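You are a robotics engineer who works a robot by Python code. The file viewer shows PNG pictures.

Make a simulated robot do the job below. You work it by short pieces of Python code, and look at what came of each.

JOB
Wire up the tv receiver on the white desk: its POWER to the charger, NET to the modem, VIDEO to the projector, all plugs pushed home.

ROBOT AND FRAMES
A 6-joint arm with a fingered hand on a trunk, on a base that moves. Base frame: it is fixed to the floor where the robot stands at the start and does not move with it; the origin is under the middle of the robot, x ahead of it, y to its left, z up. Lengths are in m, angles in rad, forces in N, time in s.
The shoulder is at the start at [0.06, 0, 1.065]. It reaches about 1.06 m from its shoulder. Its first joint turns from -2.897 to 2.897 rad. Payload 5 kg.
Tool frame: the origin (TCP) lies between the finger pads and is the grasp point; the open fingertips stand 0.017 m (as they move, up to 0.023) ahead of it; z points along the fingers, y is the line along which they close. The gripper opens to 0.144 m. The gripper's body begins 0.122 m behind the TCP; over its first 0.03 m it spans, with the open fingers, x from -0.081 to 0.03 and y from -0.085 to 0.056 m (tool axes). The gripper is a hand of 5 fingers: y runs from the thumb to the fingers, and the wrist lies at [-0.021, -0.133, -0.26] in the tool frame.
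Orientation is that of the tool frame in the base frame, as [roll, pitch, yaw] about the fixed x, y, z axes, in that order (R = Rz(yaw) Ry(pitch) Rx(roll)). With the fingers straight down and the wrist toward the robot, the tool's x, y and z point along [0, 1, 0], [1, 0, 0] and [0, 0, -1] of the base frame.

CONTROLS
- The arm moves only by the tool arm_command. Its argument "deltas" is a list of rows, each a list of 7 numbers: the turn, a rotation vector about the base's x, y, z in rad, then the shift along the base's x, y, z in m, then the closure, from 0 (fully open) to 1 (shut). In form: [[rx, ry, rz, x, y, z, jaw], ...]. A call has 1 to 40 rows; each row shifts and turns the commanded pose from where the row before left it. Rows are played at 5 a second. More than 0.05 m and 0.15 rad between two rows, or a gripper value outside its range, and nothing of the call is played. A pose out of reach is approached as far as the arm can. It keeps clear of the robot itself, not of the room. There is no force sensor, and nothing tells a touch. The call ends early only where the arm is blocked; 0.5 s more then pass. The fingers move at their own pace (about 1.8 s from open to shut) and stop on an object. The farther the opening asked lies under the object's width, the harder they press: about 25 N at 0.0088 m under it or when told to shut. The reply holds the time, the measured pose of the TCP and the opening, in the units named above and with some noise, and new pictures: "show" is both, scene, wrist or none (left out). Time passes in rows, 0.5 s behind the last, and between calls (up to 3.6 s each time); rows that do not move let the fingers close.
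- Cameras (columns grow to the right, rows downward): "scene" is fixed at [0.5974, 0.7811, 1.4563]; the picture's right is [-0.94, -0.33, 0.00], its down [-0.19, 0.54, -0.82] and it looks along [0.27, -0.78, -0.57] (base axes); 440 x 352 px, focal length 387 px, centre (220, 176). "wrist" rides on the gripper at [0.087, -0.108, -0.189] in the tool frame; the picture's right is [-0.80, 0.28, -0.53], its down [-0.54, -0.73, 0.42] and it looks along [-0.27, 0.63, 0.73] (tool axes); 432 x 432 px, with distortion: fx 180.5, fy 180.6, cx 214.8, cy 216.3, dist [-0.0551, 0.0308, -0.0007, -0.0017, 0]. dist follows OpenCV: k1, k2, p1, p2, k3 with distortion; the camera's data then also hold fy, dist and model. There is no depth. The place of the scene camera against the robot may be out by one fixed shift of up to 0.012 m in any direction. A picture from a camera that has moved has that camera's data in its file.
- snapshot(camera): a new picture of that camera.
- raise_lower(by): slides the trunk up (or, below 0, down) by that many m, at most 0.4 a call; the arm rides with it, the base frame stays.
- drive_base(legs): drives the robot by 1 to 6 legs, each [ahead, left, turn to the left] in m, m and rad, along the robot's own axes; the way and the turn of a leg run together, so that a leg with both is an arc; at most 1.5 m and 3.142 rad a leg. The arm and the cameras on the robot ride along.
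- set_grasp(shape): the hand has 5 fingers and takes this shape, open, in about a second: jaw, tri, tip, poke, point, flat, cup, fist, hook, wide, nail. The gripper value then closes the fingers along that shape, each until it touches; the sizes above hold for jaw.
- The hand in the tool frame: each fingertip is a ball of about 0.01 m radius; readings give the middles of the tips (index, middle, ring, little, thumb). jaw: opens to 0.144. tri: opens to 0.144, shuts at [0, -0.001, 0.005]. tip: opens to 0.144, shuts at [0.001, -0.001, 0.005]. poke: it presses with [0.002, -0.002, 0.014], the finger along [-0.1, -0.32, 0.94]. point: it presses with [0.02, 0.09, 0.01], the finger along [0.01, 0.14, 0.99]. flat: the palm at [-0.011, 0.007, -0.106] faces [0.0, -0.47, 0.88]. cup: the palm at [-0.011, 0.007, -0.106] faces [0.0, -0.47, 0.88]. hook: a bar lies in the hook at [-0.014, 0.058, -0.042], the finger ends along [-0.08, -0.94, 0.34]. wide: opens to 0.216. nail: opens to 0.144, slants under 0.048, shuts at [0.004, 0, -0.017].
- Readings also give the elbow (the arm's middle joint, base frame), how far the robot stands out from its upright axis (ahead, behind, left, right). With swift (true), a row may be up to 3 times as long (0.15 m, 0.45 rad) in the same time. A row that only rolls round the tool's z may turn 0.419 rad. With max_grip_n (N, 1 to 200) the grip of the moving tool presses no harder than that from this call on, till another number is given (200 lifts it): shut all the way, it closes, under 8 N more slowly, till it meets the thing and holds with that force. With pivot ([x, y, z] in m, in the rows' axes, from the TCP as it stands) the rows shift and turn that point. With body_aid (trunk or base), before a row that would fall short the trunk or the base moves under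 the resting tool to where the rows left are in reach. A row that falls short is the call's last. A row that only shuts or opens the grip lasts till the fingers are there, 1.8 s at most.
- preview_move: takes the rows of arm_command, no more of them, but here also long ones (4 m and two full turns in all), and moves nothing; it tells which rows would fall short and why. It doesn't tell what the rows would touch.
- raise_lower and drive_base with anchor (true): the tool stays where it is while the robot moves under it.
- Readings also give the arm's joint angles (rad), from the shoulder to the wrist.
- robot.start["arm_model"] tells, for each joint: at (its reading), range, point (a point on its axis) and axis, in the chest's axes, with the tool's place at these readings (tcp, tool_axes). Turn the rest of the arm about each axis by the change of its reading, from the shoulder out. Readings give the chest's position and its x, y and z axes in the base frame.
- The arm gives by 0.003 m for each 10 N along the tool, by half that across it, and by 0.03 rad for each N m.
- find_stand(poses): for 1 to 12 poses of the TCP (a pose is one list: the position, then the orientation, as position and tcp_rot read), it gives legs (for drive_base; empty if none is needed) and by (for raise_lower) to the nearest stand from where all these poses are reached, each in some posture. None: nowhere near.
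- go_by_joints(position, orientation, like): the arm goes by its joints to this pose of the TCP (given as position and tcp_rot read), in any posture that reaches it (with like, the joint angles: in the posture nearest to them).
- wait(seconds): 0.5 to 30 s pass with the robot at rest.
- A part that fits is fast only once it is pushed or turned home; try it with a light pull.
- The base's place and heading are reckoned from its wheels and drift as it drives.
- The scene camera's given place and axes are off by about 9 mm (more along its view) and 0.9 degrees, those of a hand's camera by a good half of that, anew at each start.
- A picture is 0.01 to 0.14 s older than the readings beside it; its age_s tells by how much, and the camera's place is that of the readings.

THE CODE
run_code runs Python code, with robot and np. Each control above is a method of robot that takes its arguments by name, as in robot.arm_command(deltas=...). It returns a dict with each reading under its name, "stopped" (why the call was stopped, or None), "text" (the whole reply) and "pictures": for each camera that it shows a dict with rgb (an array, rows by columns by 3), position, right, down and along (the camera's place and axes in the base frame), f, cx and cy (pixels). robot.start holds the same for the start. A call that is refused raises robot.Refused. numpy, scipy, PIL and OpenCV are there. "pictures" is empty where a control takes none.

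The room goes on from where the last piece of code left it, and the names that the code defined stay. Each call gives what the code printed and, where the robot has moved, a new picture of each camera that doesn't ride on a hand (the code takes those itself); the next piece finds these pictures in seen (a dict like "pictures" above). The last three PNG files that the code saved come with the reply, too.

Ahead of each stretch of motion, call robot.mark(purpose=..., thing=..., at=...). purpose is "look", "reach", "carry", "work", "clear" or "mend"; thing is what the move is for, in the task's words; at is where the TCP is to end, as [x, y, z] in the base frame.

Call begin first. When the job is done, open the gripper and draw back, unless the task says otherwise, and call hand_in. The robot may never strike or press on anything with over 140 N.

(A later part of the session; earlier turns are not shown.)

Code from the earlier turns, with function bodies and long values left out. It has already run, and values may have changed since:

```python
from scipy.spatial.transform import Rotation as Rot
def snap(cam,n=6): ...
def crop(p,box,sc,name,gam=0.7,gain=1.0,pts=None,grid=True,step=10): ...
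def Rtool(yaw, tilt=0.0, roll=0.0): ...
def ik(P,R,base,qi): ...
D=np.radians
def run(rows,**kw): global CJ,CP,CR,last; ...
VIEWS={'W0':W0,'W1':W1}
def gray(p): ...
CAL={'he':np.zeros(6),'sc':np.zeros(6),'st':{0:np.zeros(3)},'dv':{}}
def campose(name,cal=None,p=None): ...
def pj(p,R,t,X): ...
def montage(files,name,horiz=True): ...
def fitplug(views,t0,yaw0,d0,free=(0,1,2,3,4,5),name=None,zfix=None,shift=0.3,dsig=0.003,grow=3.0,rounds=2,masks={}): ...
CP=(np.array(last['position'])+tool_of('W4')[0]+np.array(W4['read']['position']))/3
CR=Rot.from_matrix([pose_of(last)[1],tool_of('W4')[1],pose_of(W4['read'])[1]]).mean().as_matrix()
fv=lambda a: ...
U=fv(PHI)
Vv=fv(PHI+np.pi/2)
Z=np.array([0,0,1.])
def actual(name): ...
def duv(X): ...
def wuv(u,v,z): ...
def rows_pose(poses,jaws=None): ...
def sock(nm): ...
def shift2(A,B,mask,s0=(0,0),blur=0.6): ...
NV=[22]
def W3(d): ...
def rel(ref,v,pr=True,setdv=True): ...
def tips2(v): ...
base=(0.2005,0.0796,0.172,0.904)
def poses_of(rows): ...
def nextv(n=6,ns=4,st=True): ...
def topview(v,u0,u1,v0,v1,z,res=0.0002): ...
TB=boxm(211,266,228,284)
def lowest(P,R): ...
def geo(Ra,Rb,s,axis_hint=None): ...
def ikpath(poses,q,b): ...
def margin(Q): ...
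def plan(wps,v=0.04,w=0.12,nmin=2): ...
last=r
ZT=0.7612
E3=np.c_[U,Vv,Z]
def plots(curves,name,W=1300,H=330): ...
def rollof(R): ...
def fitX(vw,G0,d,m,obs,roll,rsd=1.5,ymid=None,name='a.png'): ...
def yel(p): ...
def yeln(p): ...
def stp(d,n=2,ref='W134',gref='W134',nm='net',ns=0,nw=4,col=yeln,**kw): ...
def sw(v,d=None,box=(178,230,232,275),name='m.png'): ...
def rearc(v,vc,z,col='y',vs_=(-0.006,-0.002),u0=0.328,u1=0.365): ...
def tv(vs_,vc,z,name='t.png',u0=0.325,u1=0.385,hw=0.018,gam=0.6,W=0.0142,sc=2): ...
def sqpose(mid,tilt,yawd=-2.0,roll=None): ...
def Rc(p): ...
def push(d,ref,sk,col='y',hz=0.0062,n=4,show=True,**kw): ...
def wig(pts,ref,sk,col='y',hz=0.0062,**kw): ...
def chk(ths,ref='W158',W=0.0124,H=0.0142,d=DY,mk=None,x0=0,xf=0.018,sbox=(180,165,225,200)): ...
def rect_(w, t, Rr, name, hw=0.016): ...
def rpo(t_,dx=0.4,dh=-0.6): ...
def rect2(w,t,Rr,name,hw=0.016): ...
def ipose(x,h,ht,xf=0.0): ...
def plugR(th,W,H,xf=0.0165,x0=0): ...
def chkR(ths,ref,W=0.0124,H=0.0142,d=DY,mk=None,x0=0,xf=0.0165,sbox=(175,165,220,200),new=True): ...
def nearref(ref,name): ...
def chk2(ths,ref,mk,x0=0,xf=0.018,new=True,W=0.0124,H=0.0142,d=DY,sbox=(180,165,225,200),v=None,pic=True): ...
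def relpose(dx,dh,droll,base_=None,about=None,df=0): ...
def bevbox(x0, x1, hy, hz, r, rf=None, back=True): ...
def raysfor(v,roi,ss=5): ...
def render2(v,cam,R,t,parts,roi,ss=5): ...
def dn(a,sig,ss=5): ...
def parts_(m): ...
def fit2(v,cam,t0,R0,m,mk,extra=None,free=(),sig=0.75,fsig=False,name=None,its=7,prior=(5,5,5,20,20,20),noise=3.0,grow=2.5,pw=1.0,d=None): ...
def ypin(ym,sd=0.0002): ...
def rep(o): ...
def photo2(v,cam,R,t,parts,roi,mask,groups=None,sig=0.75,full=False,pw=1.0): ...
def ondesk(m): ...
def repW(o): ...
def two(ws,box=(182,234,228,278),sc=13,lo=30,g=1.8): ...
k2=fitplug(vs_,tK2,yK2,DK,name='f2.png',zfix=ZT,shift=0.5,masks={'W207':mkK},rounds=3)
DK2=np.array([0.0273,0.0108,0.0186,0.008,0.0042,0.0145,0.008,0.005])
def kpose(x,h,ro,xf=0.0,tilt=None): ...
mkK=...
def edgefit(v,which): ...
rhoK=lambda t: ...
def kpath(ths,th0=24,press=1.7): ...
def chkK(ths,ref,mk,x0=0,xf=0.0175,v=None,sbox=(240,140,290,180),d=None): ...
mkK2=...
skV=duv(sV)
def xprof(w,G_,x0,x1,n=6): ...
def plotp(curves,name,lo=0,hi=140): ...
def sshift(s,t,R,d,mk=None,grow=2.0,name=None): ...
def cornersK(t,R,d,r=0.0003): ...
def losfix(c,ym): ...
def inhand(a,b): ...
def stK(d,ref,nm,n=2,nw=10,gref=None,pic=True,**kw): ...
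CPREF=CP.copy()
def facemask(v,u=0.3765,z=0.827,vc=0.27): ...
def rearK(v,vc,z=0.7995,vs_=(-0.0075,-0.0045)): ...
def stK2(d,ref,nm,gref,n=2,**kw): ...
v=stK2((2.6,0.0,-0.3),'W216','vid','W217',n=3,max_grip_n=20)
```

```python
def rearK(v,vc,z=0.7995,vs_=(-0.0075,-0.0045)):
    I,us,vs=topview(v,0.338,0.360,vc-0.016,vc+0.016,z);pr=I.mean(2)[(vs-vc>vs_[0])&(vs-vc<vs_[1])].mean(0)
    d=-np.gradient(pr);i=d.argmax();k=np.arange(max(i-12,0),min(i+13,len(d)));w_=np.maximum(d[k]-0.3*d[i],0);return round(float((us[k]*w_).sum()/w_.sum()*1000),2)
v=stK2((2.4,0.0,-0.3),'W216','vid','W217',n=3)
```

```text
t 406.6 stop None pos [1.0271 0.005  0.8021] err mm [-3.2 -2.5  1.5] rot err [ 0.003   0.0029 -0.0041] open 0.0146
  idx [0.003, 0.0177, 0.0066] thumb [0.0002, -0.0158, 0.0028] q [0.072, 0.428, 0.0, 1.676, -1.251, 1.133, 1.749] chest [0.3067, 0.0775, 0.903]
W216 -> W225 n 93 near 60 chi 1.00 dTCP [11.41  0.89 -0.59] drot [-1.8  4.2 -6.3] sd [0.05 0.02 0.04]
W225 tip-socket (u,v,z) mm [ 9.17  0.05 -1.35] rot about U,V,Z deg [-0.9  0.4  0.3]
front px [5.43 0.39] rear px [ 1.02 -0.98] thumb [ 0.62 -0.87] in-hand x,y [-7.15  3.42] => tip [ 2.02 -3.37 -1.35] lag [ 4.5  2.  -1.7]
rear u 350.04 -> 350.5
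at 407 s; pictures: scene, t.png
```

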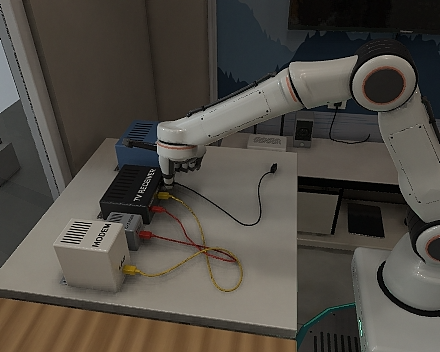

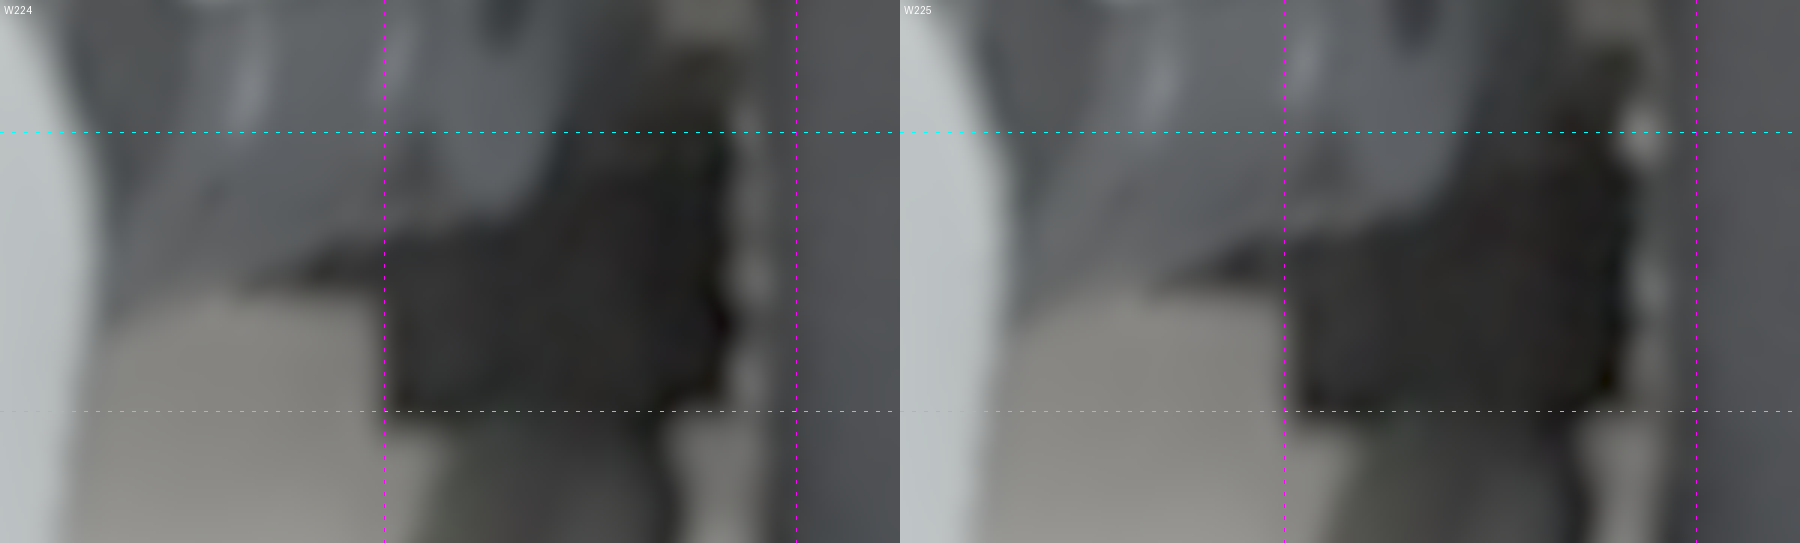

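```python
v=stK2((1.6,0.4,-1.3),'W216','vid','W217',n=3)
```

```text
t 407.5 stop None pos [1.0278 0.0067 0.8018] err mm [-4.  -1.5  2.5] rot err [ 0.003   0.0029 -0.0061] open 0.014
  idx [0.0007, 0.0177, 0.0057] thumb [0.0002, -0.0158, 0.0028] q [0.07, 0.433, 0.0, 1.67, -1.251, 1.136, 1.749] chest [0.3064, 0.0776, 0.903]
W216 -> W226 n 92 near 60 chi 1.19 dTCP [12.4   1.64 -1.1 ] drot [-2.1  4.  -7. ] sd [0.06 0.02 0.05]
W226 tip-socket (u,v,z) mm [10.16  0.77 -1.85] rot about U,V,Z deg [-0.9  0.4  0.2]
front px [2.86 0.78] rear px [ 1.37 -0.28] thumb [ 0.57 -0.88] in-hand x,y [-4.04  1.09] => tip [ 6.12 -0.32 -1.85] lag [ 5.1  1.7 -2.5]
rear u 350.5 -> 350.88
at 408 s; pictures: scene, t.png
```

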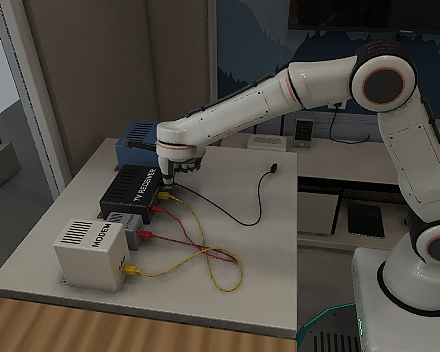

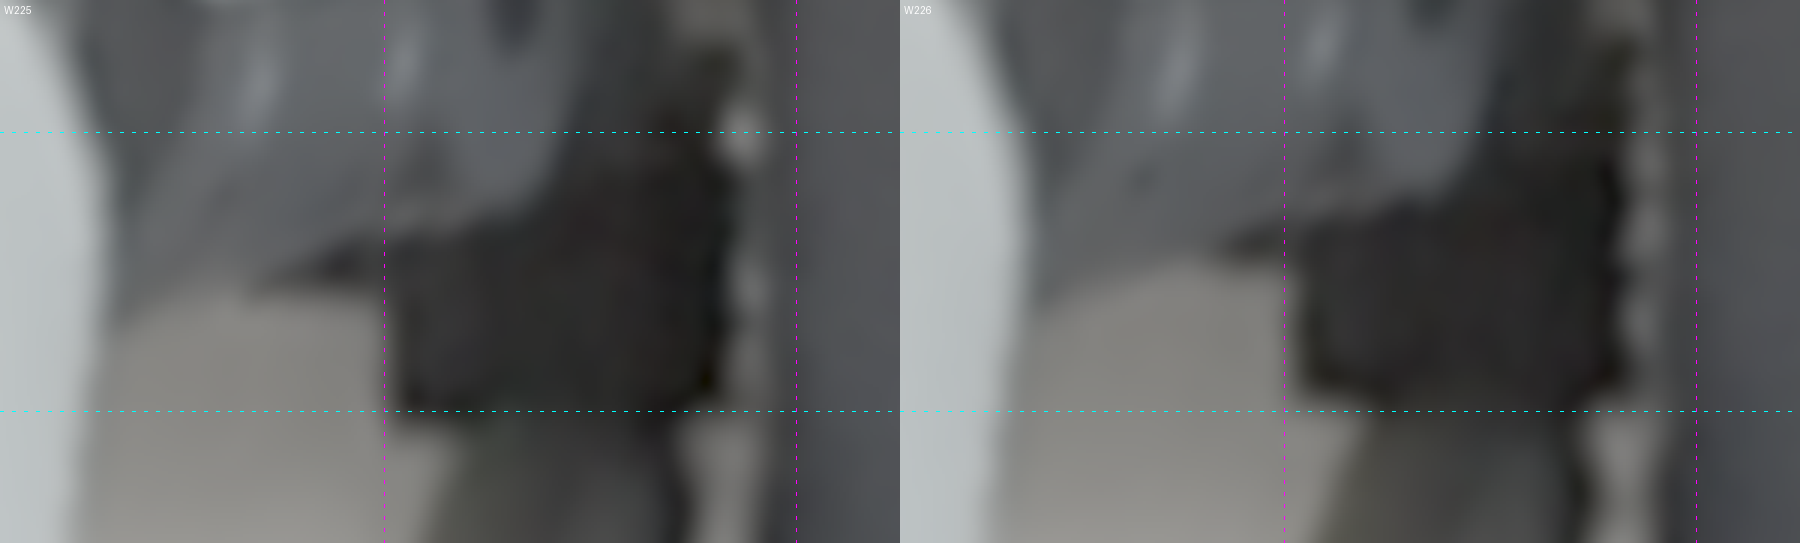

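```python
mid=np.array([0.001,0.0,0.0045]);poses=[]
for s_,du,dv_,dz in [(0,-2.2,-0.6,0.8),(0.15,-4.4,-1.2,1.6),(0.55,-4.8,-1.3,1.8),(1.0,-4.8,-1.3,1.8)]:
    R=Rot.from_rotvec(-Vv*D(11*s_)).as_matrix()@CR;poses.append((CP+CR@mid+W3(np.array([du,dv_,dz])/1000)-R@mid,R))
run(rows_pose(poses),max_grip_n=10)
v=nextv(16,8);rel('W216',v);print(duv(campose(v)[1]).round(3),rearK(v,skV[1]),'lag',(((CP-CPREF)-(actual(v)[0]-actual('W216')[0]))@E3*1000).round(1))
tv(['W226',v],skV[1],0.7995,sc=3,W=0.0186,gam=0.45)
```

```text
t 408.7 stop None pos [1.0256 0.0066 0.8006] err mm [-1.   0.7 -0.1] rot err [ 0.0041 -0.0013 -0.0013] open 0.0153
  idx [0.0007, 0.0177, 0.0057] thumb [-0.0004, -0.018, 0.0036] q [0.08, 0.342, 0.0, 1.857, -1.386, 0.937, 2.122] chest [0.3072, 0.0777, 0.903]
W216 -> W227 n 68 near 57 chi 0.88 dTCP [11.12  1.13 -1.43] drot [  -1.2 -193.6   -4.2] sd [0.07 0.03 0.06]
[0.366 0.405 0.995] 350.93 lag [ 0.8  0.9 -0.8]
at 409 s; pictures: scene, t.png
```

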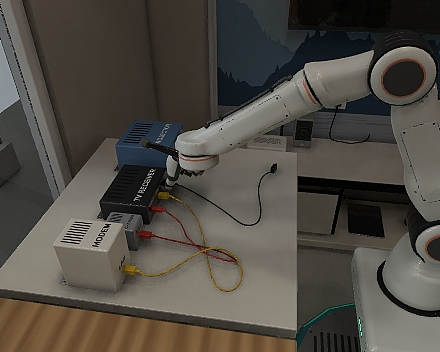

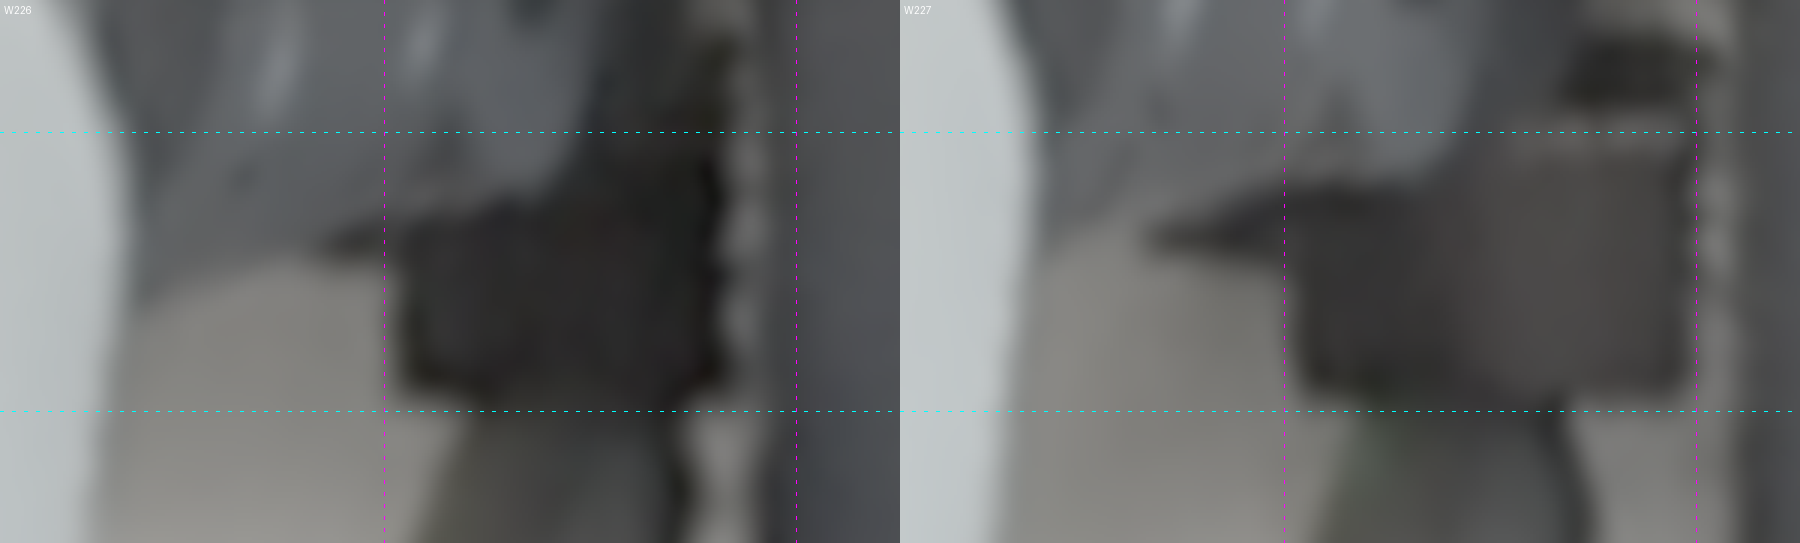

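```python
robot.mark(purpose='work',thing='light pull on the black plug in VIDEO',at=(CP-U*0.0033).tolist())
CPREF=CP.copy()
v=stK2((-3.3,0,0),'W227','vid','W227',n=2)
```

```text
t 409.4 stop None pos [1.0243 0.0074 0.8018] err mm [0.9 2.1 1.1] rot err [ 0.0023 -0.0018 -0.0011] open 0.0135
  idx [0.0007, 0.0177, 0.0057] thumb [-0.0002, -0.0173, 0.0048] q [0.079, 0.339, 0.0, 1.861, -1.388, 0.937, 2.126] chest [0.3063, 0.0771, 0.9036]
W227 -> W228 n 106 near 66 chi 0.68 dTCP [-0.67  0.66  0.38] drot [-0.8  0.3  0.4] sd [0.02 0.01 0.03]
W228 tip-socket (u,v,z) mm [9.72 1.02 3.87] rot about U,V,Z deg [ -1.  -10.9   0.3]
front px [-0.11 -0.76] rear px [-0.3  -0.18] thumb [-0.17 -0.88] in-hand x,y [0.51 0.87] => tip [10.23  0.15  3.87] lag [-2.6 -0.7 -0.4]
rear u 350.93 -> 350.66
at 409 s; pictures: scene, t.png
```

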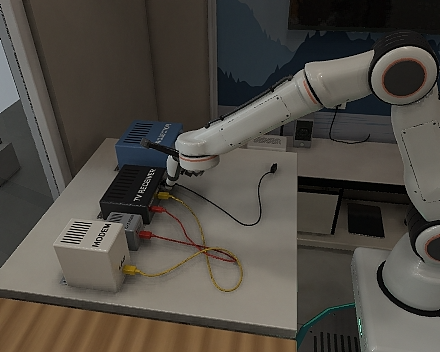

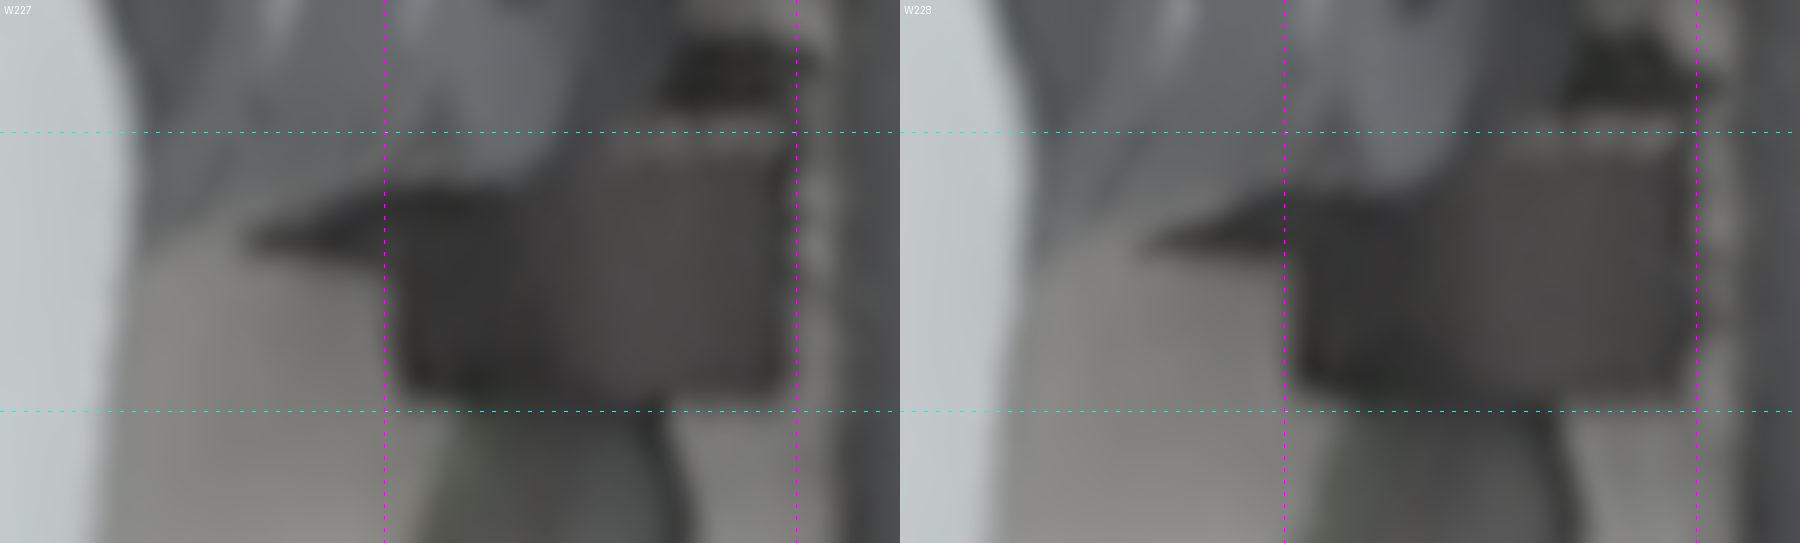

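```python
s='S228';VIEWS[s]=snap('scene',24)
k2s=fitplug([s],k2[0],k2[1],DK2,free=(),zfix=ZT,shift=0.01);k2o=fitplug(['S207'],k2[0],k2[1],DK2,free=(),zfix=ZT,shift=0.01)
def lenspts(vc,zc,r,d):
    a=np.linspace(0,2*np.pi,16,endpoint=False);return np.array([wuv(u,vc+r*np.cos(t),zc+r*np.sin(t)) for u in (0.378,0.378-d) for t in a])
LP=lenspts(0.078,0.812,0.024,0.015);fs=[]
for w in ['S207','W214','W186','W128','W0']:
    p=pj(VIEWS[w],*campose(w),LP);c=p.mean(0).astype(int);h=int(max(np.ptp(p,axis=0))*0.8)+3
    crop(VIEWS[w],(c[0]-h,c[1]-h,c[0]+h,c[1]+h),380/(2*h),w+'.png',gam=0.5,pts=p);fs.append(w+'.png')
montage(fs,'m.png')
crop(VIEWS[s],(140,140,300,250),8,'s.png',gam=0.7)
```

```text
front [ 0.7739 -0.217   0.7705] yaw -98.0 dims mm [27.3 10.8 18.6  8.   4.2 14.5  8.   5. ] bottom 0.7612 shifts [[-0.0, -0.0]] cost 83.8 sd [0.25 0.42 1.   0.28]
front [ 0.7735 -0.217   0.7705] yaw -99.7 dims mm [27.3 10.8 18.6  8.   4.2 14.5  8.   5. ] bottom 0.7612 shifts [[-0.0, -0.0]] cost 59.5 sd [0.23 0.5  1.   0.27]
at 409 s; pictures: m.png, s.png
```

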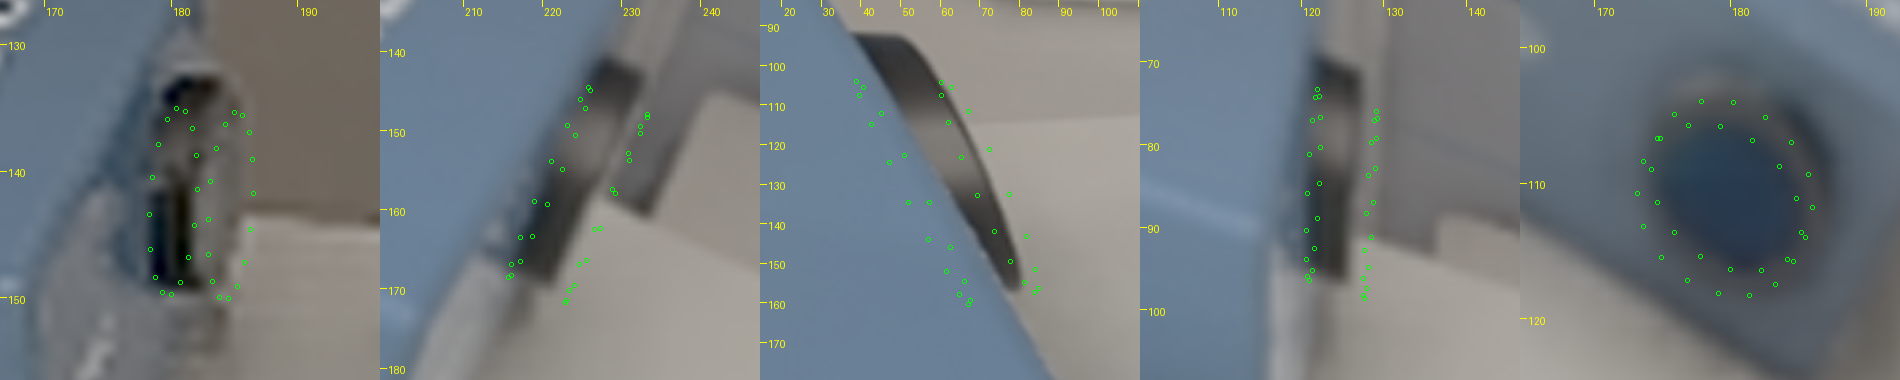

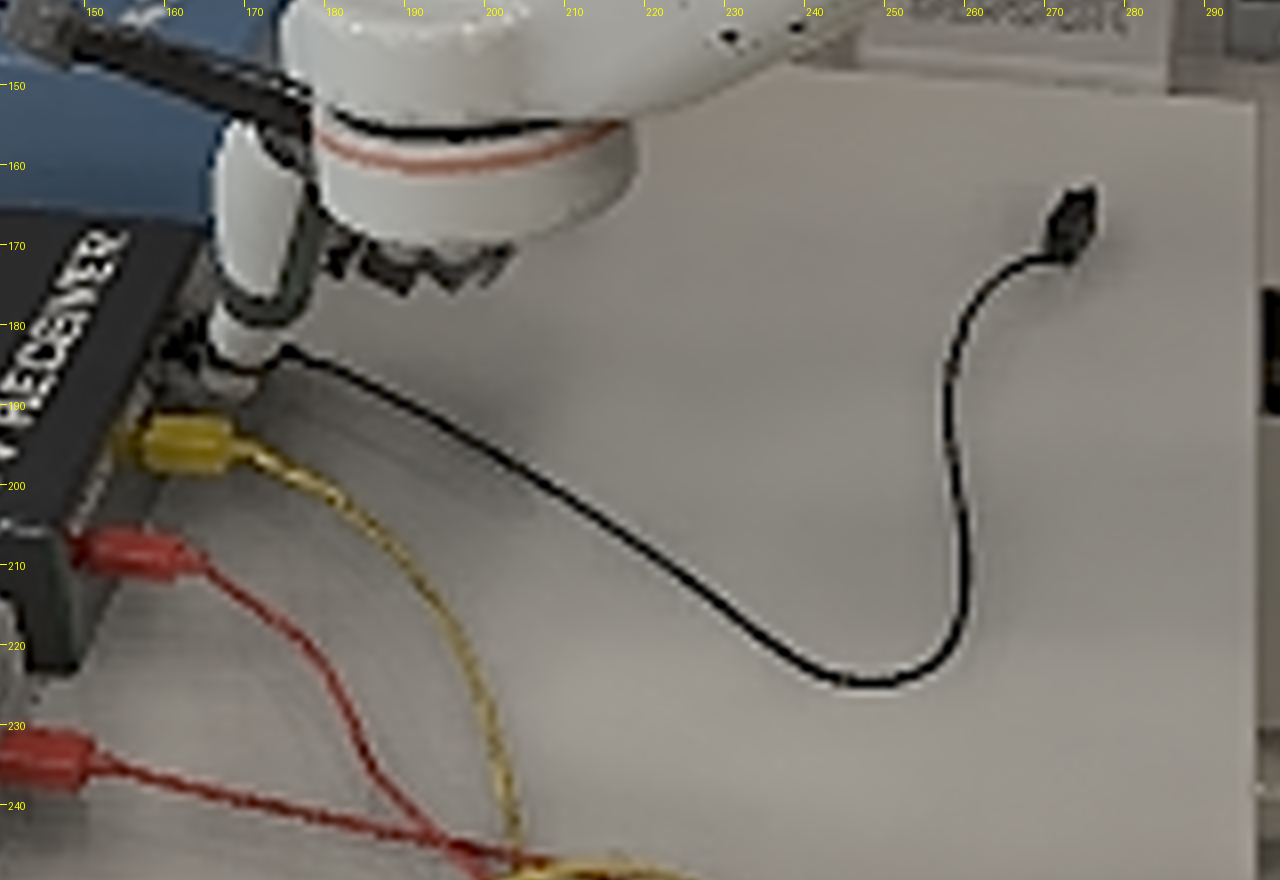

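```python
yaw=D(-96.5);l=fv(yaw+np.pi/2);LF=np.c_[fv(yaw),l,Z]*1000
tK=np.array([0.7730,-0.2182,0.7705]);piv=tK-fv(yaw)*0.0180+l*0.0054;piv[2]=ZT
OFF=W3(np.array([-1.3,-3.2,0.9])/1000)
Ph,Rh=kpose(-0.3,34.5,6);R0_=CR.copy()
wps=[(CP+U*0.002,CR,0.875,0.002),(CP+W3(np.array([-0.003,0,0.018])),CR,0.875,0.015),(wuv(0.315,0.255,0.848),geo(R0_,Rh,0.1),0.875,0.04),(wuv(0.18,0.17,0.856),geo(R0_,Rh,0.64),0.90,0.04),(Ph+Z*0.028+W3(np.array([0.012,0.008,0])),geo(R0_,Rh,0.975),0.90,0.04),(Ph+Z*0.008,Rh,0.90,0.016),(Ph,Rh,0.90,0.008)]
rows=plan(wps,w=0.135);print(len(rows))
Q,E=ikpath(poses_of(rows),np.array(last['joint angles']),base);print(margin(Q),Q[-1].round(2),np.abs(E).max())
print([tuple(float(a) for a in lowest(*p)) for p in poses_of(rows)])
js=np.array(rows)[:,6];i0=int(np.argmax(js>0.885))
for i in range(len(rows)): rows[i][6]=0.875 if i<9 else 0.90
print(robot.preview_move(deltas=rows)['text'])
for tl_,ro in [(5,18),(5,0),(20,0)]:
    q_,e=ik(Ph-Z*0.02+l*0.02,Rtool(yaw,D(tl_),D(ro)),base,Q[-1]);print(tl_,ro,q_.round(2),margin(q_[None]),np.abs(e).max().round(4))
```

```text
22
[2.23 1.64 0.71 1.47 0.82 0.78] [ 0.64  0.42  0.    1.6  -0.89  1.97  2.23] 2.4518453359235417e-09
[(0.026, 0.388), (0.028, 0.388), (0.043, 0.384), (0.065, 0.377), (0.075, 0.372), (0.078, 0.369), (0.079, 0.366), (0.079, 0.363), (0.079, 0.358), (0.079, 0.351), (0.079, 0.341), (0.078, 0.328), (0.078, 0.313), (0.076, 0.304), (0.072, 0.288), (0.066, 0.268), (0.058, 0.26), (0.05, 0.251), (0.041, 0.243), (0.028, 0.238), (0.02, 0.237), (0.017, 0.237)]
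every row is in reach
fingertips at the last pose, as now bent (base frame): [[0.746, -0.193, 0.79], [0.76, -0.173, 0.88], [0.765, -0.149, 0.887], [0.768, -0.133, 0.893], [0.78, -0.195, 0.795]]
5 18 [ 0.66  0.33  0.    1.74 -0.67  1.63  2.39] [2.2  1.73 0.82 2.19 1.24 0.61] 0.0
5 0 [ 0.61  0.58  0.    1.45 -0.99  2.13  2.16] [2.25 1.48 1.12 1.87 0.74 0.84] 0.0
20 0 [ 0.51  0.55  0.    1.54 -1.09  2.04  2.46] [2.36 1.51 1.03 1.77 0.83 0.55] 0.0
at 409 s; pictures: scene
```

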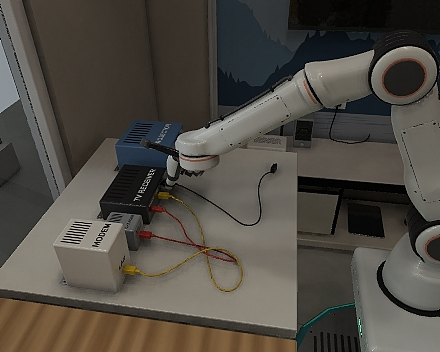

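```python
robot.mark(purpose='reach',thing='black video plug for the projector',at=Ph.tolist())
run(rows,max_grip_n=8)
v=nextv(16,12);CAL['dv'][v]=np.zeros(6);print(tips2(v),'thumb px vs W208',shift2(gray(VIEWS['W208']),gray(VIEWS[v]),TB)[0])
kb=fitplug([v],tK,yaw,DK2,free=(),zfix=ZT,shift=0.01,masks={v:mkK},name='f.png');print(((kb[0]-piv)@LF).round(1))
a=edgefit(v,'r');b=edgefit(v,'f');print(np.polyfit(a[:,0],a[:,1],1).round(2),b[:,1].round(1))
crop(VIEWS[v],(175,225,240,290),13,'a.png',gam=0.55);crop(VIEWS['S'+v[1:]],(250,140,300,180),20,'b.png',gam=0.6);montage(['a.png','b.png'],'m.png')
```

```text
t 414.2 stop None pos [ 0.7622 -0.1947  0.798 ] err mm [0.2 0.1 0.8] rot err [ 0.0022  0.0009 -0.0013] open 0.013
  idx [0.0007, 0.0177, 0.0057] thumb [-0.0001, -0.0188, 0.0048] q [0.641, 0.417, 0.0, 1.604, -0.894, 1.974, 2.22] chest [0.3059, 0.0775, 0.9034]
[[0.9, -33.6, 29.1], [0.0, 2.1, 34.2]] thumb px vs W208 [-0.12 -0.23]
front [ 0.7753 -0.2174  0.7705] yaw -97.7 dims mm [27.3 10.8 18.6  8.   4.2 14.5  8.   5. ] bottom 0.7612 shifts [[-0.0, 0.0]] cost 28.3 sd [0.11 0.16 1.   0.34]
[16.9 -3.2  9.3]
[-3.01 -0.7 ] [2.  2.1 2.  2.  2.1 2.  1.9 2. ]
at 414 s; pictures: scene, f.png, m.png
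```

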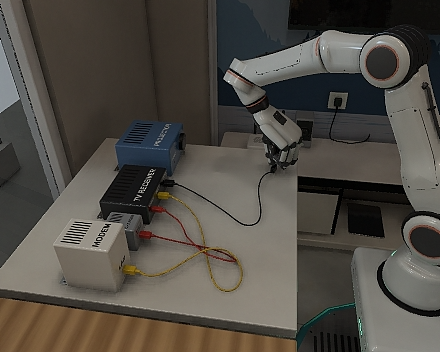

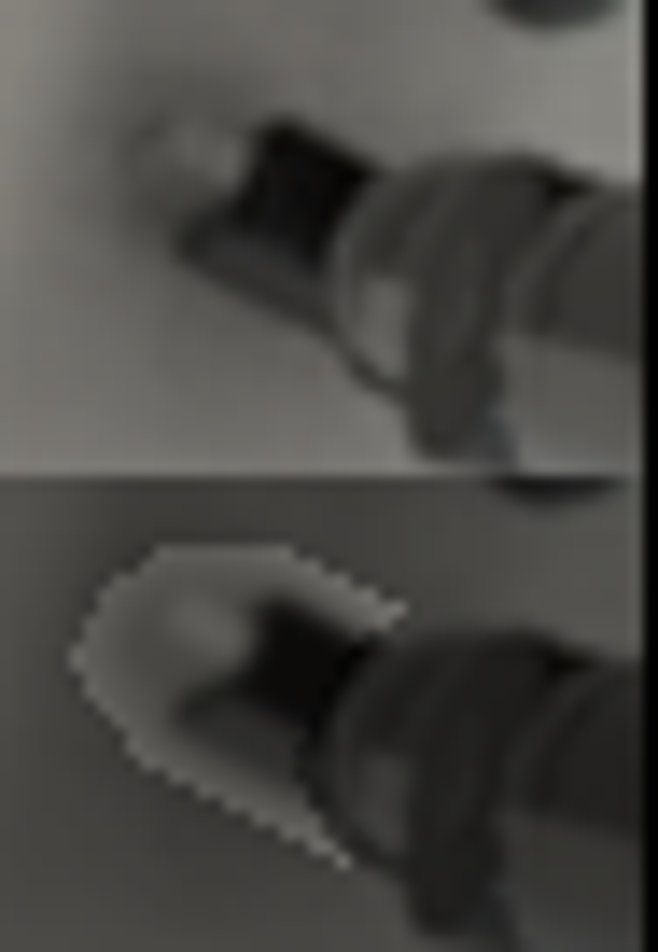

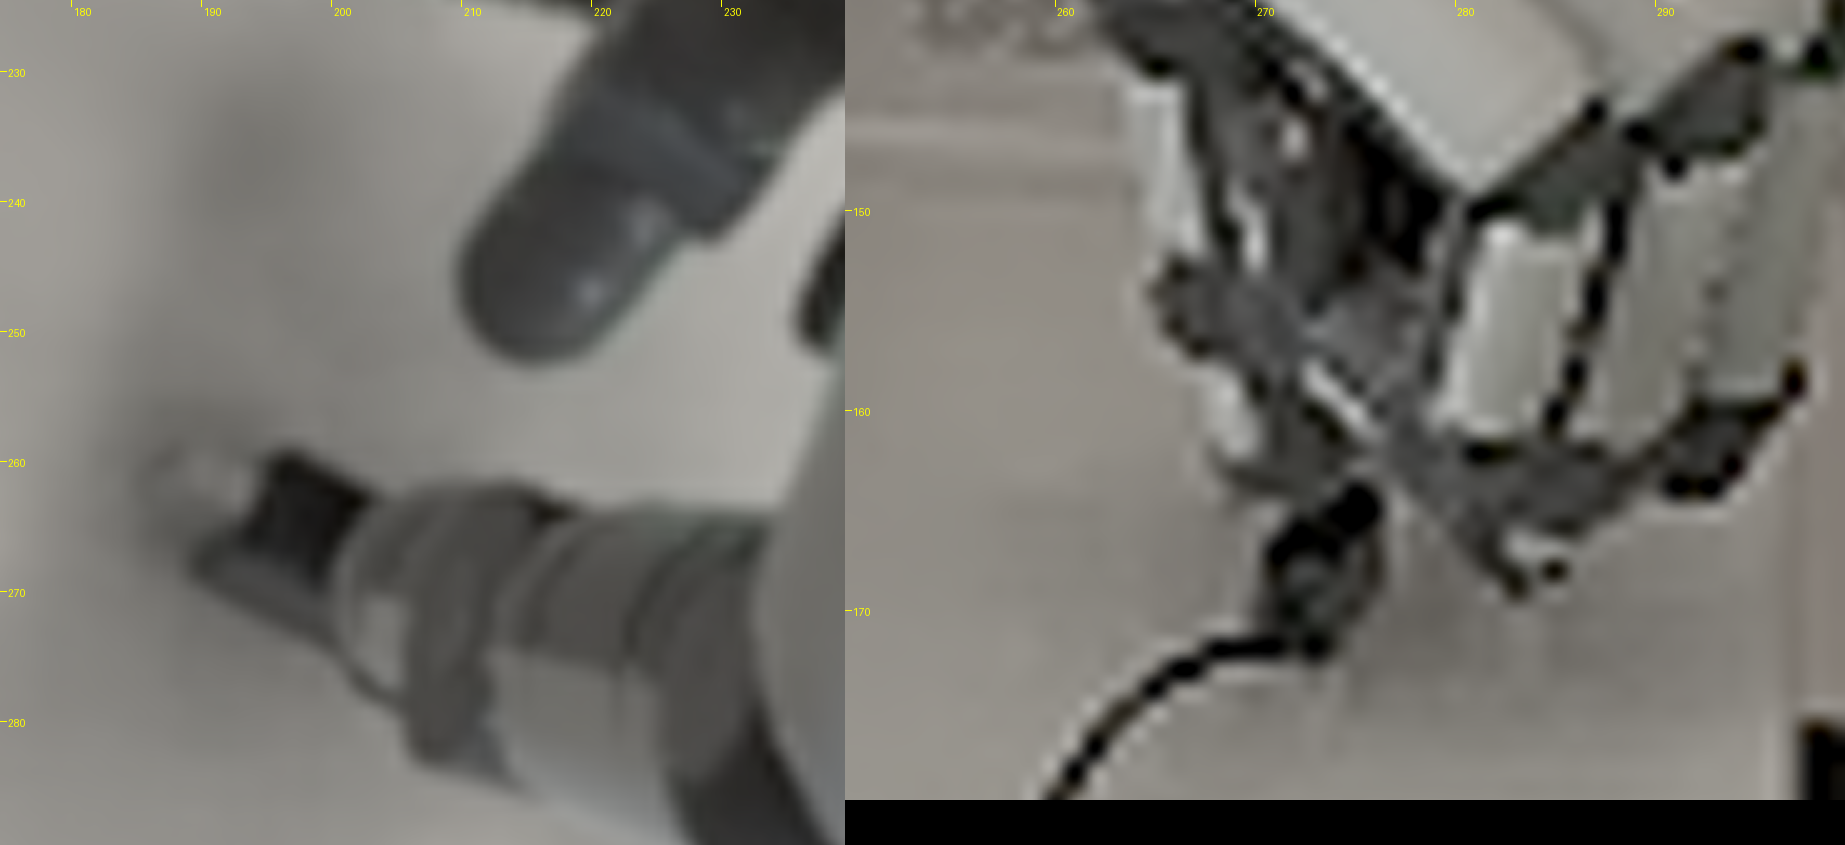

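```python
rhoK=lambda t:np.interp(t,[0,15,45,55,68,85],[6,7,15,16.5,12,1])
path=kpath([0,10,20,30,40],th0=21,press=1.3);print(np.round(path,1))
poses=[kpose(path[0][0],path[0][1]+2.2,path[0][2],xf=-1)]+[kpose(*a,xf=-1) for a in path]
robot.mark(purpose='work',thing='roll the second black video plug flat',at=poses[-1][0].tolist())
run(rows_pose(poses))
v,b=chkK([35],'W229',mkK2,x0=0.001,xf=0.017,sbox=(250,140,300,180))
```

```text
[[ 0.8 28.4  6. ]
 [ 3.6 28.2  6.7]
 [ 6.2 27.4  8.3]
 [ 8.7 26.4 11. ]
 [11.3 25.4 13.7]]
t 415.9 stop None pos [ 0.7748 -0.195   0.787 ] err mm [1.3 0.1 1.5] rot err [-0.0047  0.002   0.0002] open 0.0136
  idx [0.0007, 0.0177, 0.0057] thumb [-0.0001, -0.0202, 0.0051] q [0.649, 0.351, 0.0, 1.695, -0.757, 1.758, 2.335] chest [0.3058, 0.0776, 0.9034]
W230 tips [[-0.3, -23.2, 16.7], [-1.2, 13.5, 26.1]] cmd thumb [-1.  11.3 25.4] thumb px [-0.15  1.13] idx [ 0.06 -0.27]
front [ 0.7801 -0.2184  0.7721] roll -37.0 pitch-up 0.3 yaw -96.4 shifts [[0.0, -0.0]] cost 57.1 sd mm [0.18 0.12 0.25] deg [1.1 0.5 0.7]
    35 [[-8.3, 6.6], [0.4, 0.1], [11.6, 14.9], [2.9, 21.4]] 17.4
at 416 s; pictures: scene, f.png, m.png
```

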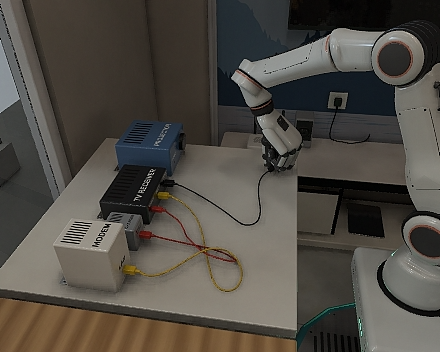

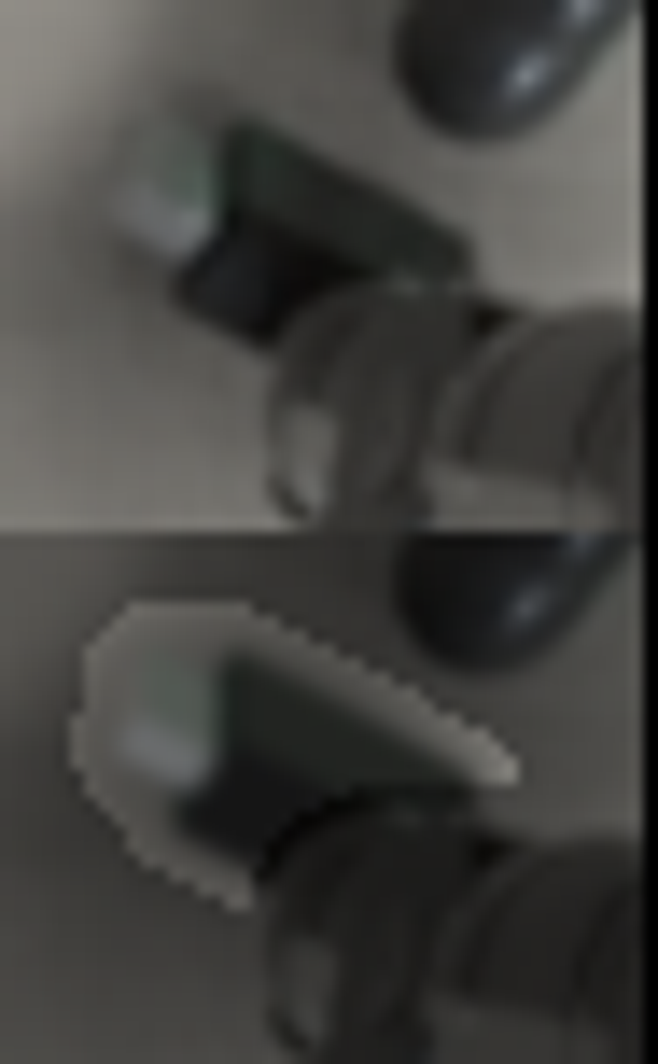

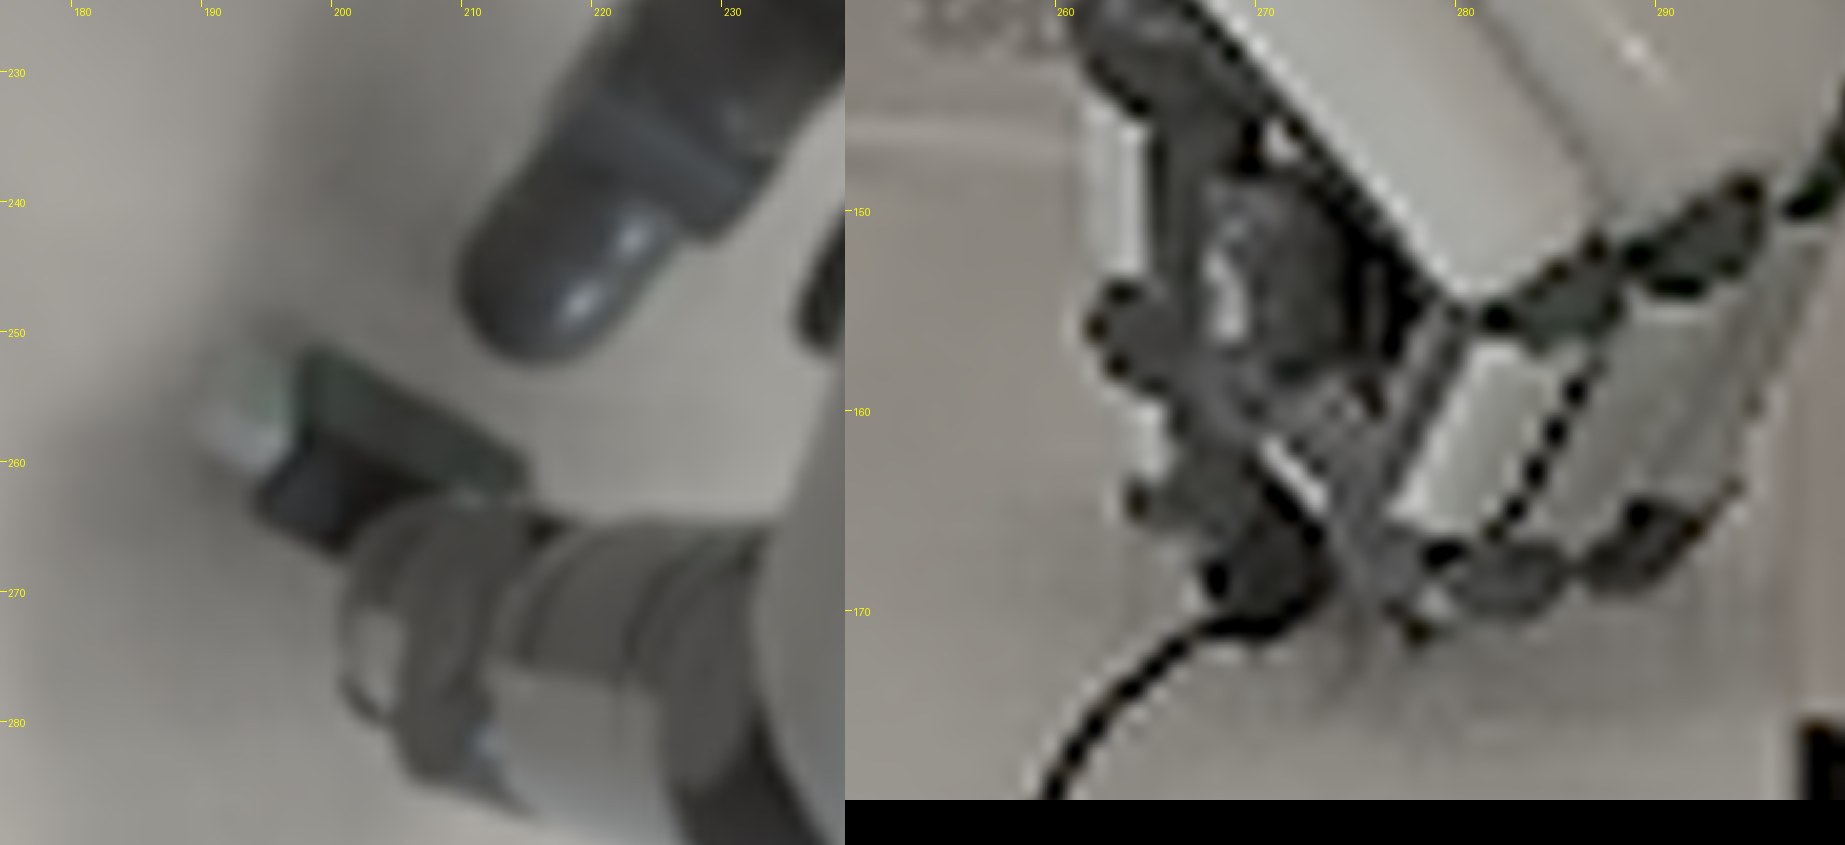

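```python
rhoK=lambda t:np.interp(t,[0,15,40,50,58,64,85],[6,7,13.7,17,17,15.5,1])
path=kpath([48,55,62],th0=21,press=1.2);print(np.round(path,1))
run(rows_pose([kpose(*a,xf=-1) for a in path]))
v,b=chkK([55,75],'W229',mkK2,x0=0.0,xf=0.017,sbox=(250,140,300,180))
```

```text
[[13.4 24.7 16.3]
 [15.6 23.7 17. ]
 [17.9 22.4 16. ]]
t 417.1 stop None pos [ 0.7807 -0.194   0.7834] err mm [0.6 1.8 1.6] rot err [-0.0048 -0.0001 -0.0032] open 0.0148
  idx [0.0007, 0.0177, 0.0057] thumb [0.0003, -0.0192, 0.0047] q [0.653, 0.339, 0.0, 1.716, -0.714, 1.693, 2.367] chest [0.3058, 0.0776, 0.9034]
W231 tips [[-1.2, -15.1, 12.4], [-1.6, 20.1, 23.6]] cmd thumb [-1.  17.9 22.4] thumb px [-0.08  0.89] idx [ 0.31 -0.67]
front [ 0.7839 -0.2195  0.7721] roll -52.0 pitch-up 1.9 yaw -97.6 shifts [[-0.0, -0.0]] cost 64.3 sd mm [0.18 0.2  0.25] deg [1.5 0.5 0.8]
    55 [[-4.7, 8.9], [1.9, 0.4], [16.6, 11.8], [9.9, 20.3]] 18.1
front [ 0.784  -0.2195  0.7723] roll -53.0 pitch-up 2.5 yaw -97.5 shifts [[-0.0, -0.0]] cost 65.0 sd mm [0.18 0.26 0.21] deg [1.6 0.4 0.9]
    75 [[-4.7, 9.0], [1.8, 0.4], [16.6, 11.6], [10.1, 20.2]] 18.1
at 417 s; pictures: scene, f.png, m.png
```

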